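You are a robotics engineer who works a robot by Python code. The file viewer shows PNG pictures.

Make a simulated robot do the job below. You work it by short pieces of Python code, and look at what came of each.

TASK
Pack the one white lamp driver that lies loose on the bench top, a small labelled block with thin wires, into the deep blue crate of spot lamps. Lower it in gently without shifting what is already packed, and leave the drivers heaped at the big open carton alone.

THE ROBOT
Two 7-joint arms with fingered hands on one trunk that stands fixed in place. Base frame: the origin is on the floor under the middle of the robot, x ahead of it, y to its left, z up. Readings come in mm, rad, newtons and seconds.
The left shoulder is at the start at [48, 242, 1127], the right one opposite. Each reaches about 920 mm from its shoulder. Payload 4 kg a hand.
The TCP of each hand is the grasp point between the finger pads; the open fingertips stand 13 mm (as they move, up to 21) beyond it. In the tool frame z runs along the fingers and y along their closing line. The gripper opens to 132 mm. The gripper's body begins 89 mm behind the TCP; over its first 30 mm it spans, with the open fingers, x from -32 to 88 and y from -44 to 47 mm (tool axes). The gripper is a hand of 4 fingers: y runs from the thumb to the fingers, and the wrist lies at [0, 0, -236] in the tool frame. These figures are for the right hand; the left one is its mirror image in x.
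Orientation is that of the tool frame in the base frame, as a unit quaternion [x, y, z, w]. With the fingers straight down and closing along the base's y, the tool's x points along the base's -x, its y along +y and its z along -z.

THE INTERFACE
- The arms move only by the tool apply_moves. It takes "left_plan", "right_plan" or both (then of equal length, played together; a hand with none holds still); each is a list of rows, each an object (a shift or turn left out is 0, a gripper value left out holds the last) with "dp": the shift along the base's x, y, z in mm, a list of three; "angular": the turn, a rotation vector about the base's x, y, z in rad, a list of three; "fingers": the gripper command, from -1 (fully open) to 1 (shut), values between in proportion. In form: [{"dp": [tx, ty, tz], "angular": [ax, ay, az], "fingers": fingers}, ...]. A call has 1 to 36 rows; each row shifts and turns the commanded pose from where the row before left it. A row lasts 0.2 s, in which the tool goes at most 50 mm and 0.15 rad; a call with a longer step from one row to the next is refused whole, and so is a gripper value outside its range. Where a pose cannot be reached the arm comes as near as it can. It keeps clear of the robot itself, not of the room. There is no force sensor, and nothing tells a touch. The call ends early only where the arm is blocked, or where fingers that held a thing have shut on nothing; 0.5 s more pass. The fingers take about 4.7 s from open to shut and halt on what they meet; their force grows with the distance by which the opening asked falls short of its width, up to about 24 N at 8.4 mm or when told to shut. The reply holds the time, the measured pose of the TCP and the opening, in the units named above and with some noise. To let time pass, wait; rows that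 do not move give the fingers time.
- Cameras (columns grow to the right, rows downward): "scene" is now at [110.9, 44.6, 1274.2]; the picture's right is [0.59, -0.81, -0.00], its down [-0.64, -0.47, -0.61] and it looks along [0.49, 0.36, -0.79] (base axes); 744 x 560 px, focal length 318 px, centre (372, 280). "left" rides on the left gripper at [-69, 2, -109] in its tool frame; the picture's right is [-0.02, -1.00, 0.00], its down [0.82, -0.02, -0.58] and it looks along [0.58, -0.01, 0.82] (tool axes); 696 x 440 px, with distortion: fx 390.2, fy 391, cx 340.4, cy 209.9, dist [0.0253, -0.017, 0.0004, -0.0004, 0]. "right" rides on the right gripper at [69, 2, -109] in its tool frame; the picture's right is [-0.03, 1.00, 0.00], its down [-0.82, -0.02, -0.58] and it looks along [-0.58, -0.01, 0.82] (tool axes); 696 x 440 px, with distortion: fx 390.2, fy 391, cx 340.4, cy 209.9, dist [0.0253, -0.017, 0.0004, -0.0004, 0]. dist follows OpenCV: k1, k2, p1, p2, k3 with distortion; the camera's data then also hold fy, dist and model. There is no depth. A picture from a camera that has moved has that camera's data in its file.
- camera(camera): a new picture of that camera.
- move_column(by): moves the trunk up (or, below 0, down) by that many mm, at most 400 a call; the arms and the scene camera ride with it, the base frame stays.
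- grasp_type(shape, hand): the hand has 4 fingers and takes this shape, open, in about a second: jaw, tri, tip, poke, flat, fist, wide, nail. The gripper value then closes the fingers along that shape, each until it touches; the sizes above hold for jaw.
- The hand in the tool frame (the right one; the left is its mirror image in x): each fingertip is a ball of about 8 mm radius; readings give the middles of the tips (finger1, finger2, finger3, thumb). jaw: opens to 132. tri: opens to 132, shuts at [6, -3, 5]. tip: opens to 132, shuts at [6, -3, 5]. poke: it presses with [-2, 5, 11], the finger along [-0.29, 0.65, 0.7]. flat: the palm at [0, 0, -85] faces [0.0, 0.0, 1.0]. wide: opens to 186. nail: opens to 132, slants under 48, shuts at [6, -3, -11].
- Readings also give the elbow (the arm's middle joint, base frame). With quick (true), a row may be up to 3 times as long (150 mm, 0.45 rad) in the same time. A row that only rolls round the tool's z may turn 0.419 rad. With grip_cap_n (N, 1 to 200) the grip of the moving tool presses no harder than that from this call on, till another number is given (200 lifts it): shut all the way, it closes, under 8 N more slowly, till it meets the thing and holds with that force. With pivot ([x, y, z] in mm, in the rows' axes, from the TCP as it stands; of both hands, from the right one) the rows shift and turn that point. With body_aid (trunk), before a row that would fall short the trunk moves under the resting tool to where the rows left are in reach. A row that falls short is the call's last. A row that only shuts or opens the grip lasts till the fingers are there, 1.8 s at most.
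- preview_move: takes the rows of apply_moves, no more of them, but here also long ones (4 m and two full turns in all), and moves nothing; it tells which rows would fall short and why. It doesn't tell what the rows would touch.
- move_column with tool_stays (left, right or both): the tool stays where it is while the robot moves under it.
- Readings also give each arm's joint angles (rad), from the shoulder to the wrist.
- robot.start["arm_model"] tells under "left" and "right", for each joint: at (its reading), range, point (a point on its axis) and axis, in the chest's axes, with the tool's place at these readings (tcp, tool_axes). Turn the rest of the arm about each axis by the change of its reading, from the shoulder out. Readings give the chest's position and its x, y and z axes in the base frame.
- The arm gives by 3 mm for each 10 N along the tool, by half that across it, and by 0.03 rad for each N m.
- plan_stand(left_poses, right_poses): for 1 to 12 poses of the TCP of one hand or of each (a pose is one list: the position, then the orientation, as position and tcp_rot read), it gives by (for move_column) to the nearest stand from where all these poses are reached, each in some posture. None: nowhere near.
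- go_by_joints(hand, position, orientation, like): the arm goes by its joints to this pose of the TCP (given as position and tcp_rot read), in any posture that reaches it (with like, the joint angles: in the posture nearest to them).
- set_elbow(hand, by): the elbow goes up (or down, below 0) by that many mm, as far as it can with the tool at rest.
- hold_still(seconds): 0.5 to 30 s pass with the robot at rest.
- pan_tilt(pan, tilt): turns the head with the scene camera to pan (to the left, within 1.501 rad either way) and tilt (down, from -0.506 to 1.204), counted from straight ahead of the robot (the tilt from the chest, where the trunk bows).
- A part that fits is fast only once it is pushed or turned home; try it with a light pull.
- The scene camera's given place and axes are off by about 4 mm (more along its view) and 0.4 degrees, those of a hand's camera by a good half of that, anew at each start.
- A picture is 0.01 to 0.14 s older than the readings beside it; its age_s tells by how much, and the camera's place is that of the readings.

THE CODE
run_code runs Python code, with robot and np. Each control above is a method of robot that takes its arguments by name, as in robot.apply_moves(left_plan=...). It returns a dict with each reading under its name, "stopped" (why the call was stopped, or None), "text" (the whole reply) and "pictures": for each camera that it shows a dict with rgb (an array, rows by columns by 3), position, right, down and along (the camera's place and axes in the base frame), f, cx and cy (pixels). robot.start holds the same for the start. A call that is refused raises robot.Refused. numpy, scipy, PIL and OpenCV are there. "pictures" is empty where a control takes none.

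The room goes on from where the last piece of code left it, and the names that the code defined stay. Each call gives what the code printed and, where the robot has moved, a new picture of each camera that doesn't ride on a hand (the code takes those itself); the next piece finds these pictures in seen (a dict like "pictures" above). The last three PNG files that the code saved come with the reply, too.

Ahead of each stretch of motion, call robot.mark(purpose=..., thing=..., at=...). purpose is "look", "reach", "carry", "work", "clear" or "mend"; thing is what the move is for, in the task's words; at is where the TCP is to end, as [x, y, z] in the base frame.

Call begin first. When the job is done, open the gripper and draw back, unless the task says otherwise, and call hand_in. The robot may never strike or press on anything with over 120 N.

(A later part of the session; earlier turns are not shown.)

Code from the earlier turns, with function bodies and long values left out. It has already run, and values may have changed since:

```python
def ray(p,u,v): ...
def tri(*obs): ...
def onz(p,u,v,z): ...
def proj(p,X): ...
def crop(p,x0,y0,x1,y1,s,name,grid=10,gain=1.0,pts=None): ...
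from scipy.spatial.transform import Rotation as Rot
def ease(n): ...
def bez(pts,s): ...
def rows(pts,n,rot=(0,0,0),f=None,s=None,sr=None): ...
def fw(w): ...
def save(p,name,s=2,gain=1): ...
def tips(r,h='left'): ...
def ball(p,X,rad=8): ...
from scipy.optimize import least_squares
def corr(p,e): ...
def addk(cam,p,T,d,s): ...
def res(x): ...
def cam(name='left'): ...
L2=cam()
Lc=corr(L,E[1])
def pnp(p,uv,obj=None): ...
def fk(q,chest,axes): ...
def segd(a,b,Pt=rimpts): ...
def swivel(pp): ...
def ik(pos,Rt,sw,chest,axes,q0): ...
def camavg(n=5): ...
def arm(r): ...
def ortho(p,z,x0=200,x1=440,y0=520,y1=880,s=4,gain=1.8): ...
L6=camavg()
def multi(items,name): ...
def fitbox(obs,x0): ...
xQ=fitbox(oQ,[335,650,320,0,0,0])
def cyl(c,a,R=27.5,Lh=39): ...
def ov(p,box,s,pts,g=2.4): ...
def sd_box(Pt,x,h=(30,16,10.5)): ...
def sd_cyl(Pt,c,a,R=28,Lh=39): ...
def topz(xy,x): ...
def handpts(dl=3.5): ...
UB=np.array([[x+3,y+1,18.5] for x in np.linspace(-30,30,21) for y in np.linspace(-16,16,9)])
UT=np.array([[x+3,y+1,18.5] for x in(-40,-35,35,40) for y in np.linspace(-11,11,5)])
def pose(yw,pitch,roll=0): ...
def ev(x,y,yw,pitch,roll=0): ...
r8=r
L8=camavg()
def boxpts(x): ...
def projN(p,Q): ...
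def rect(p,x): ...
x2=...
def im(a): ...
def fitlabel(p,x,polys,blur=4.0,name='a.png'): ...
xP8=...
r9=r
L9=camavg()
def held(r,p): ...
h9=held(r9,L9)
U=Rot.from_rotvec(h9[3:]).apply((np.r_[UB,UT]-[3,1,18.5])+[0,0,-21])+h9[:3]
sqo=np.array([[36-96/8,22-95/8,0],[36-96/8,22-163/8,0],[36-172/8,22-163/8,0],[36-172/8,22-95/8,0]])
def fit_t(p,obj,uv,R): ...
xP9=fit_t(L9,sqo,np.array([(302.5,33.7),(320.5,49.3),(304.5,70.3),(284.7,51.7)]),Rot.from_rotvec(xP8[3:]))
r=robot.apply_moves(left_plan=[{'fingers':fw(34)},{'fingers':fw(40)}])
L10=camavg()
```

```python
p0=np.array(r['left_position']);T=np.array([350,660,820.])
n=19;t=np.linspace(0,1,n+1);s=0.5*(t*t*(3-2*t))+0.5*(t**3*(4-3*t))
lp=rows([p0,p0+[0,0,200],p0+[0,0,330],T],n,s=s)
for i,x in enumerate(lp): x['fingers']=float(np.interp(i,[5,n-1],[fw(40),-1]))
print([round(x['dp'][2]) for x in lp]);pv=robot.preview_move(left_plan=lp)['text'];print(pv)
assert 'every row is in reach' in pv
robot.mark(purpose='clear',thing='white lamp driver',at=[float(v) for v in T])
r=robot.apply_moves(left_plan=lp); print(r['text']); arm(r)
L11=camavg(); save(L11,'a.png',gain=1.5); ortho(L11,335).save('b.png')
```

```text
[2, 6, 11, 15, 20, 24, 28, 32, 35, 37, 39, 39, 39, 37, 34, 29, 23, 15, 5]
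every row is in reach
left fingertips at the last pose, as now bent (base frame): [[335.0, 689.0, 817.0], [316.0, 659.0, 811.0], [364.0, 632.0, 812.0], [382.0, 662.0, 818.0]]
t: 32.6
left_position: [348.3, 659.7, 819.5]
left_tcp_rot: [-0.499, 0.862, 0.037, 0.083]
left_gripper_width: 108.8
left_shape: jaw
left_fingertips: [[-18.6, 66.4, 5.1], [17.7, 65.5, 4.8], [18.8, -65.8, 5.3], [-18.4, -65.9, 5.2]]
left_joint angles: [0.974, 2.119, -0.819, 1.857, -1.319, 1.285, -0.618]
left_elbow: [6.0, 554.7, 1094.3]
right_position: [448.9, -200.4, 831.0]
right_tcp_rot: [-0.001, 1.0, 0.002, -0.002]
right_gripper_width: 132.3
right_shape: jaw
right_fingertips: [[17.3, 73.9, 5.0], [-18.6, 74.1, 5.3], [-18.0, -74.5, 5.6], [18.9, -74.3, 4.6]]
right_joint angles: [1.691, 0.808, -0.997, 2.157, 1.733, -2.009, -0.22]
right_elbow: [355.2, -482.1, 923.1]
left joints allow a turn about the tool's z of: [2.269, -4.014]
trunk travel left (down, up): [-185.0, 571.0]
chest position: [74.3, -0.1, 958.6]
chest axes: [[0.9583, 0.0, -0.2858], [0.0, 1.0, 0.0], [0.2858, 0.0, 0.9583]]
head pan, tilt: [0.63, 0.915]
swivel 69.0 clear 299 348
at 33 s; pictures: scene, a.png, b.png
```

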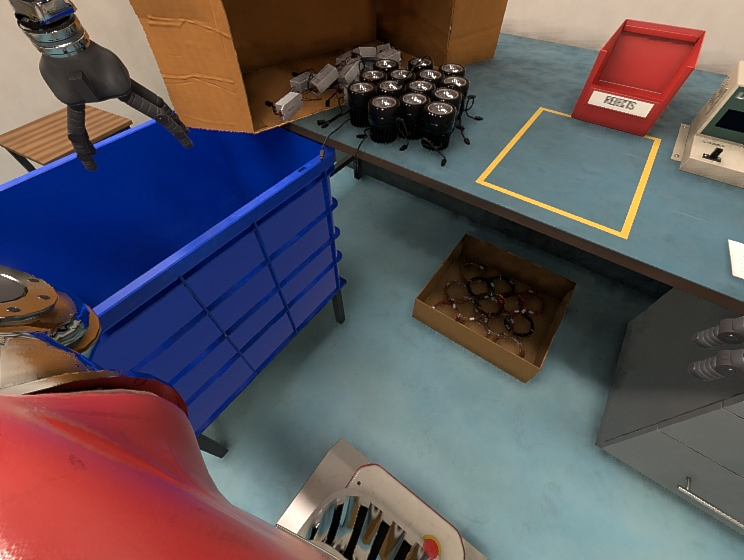

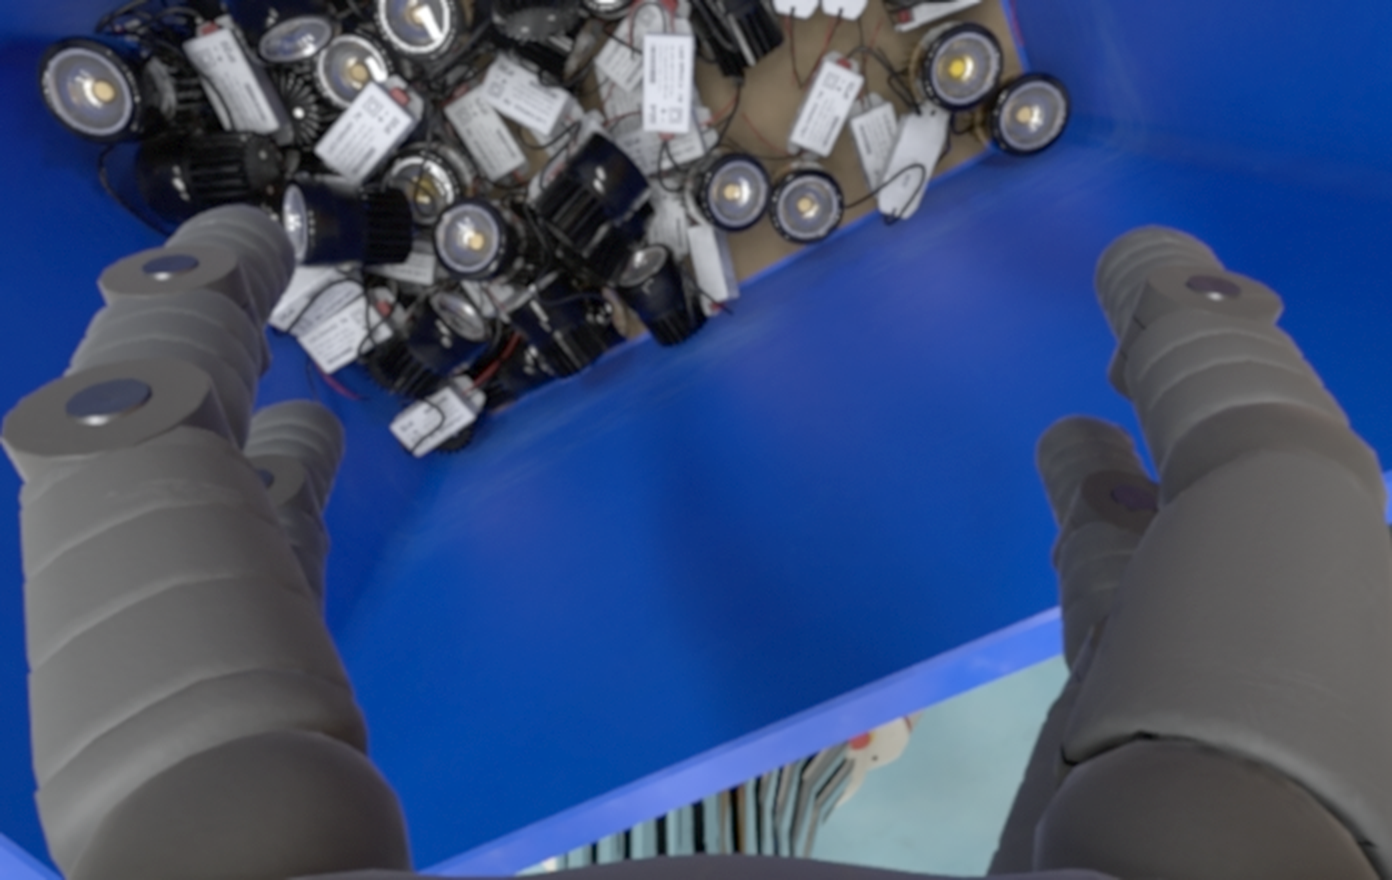

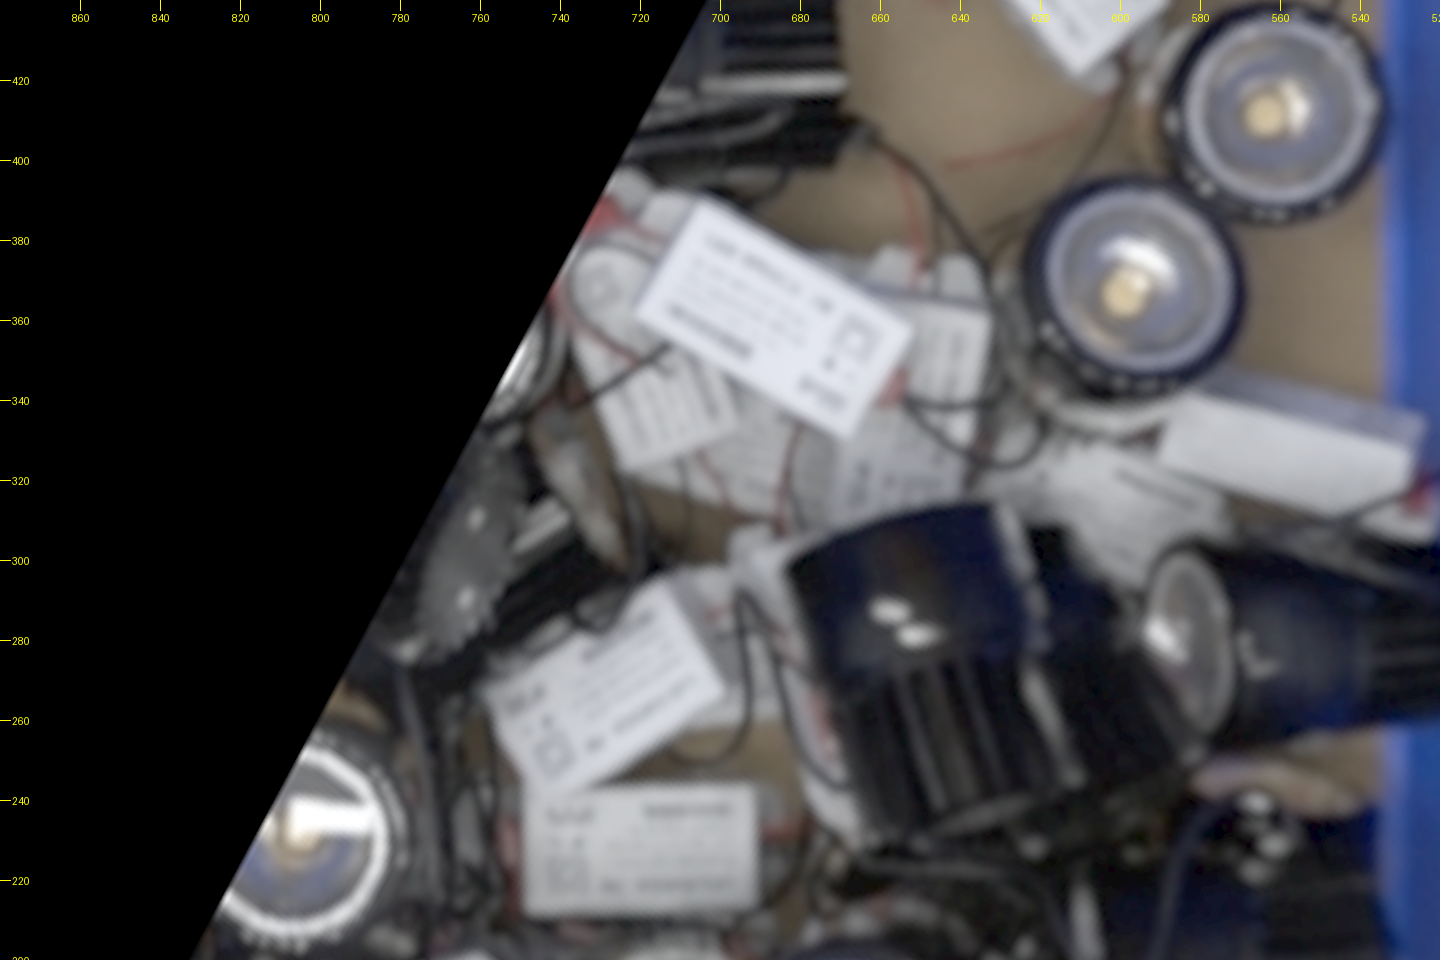

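Request:
hand_in()

```text
Handed in.
```

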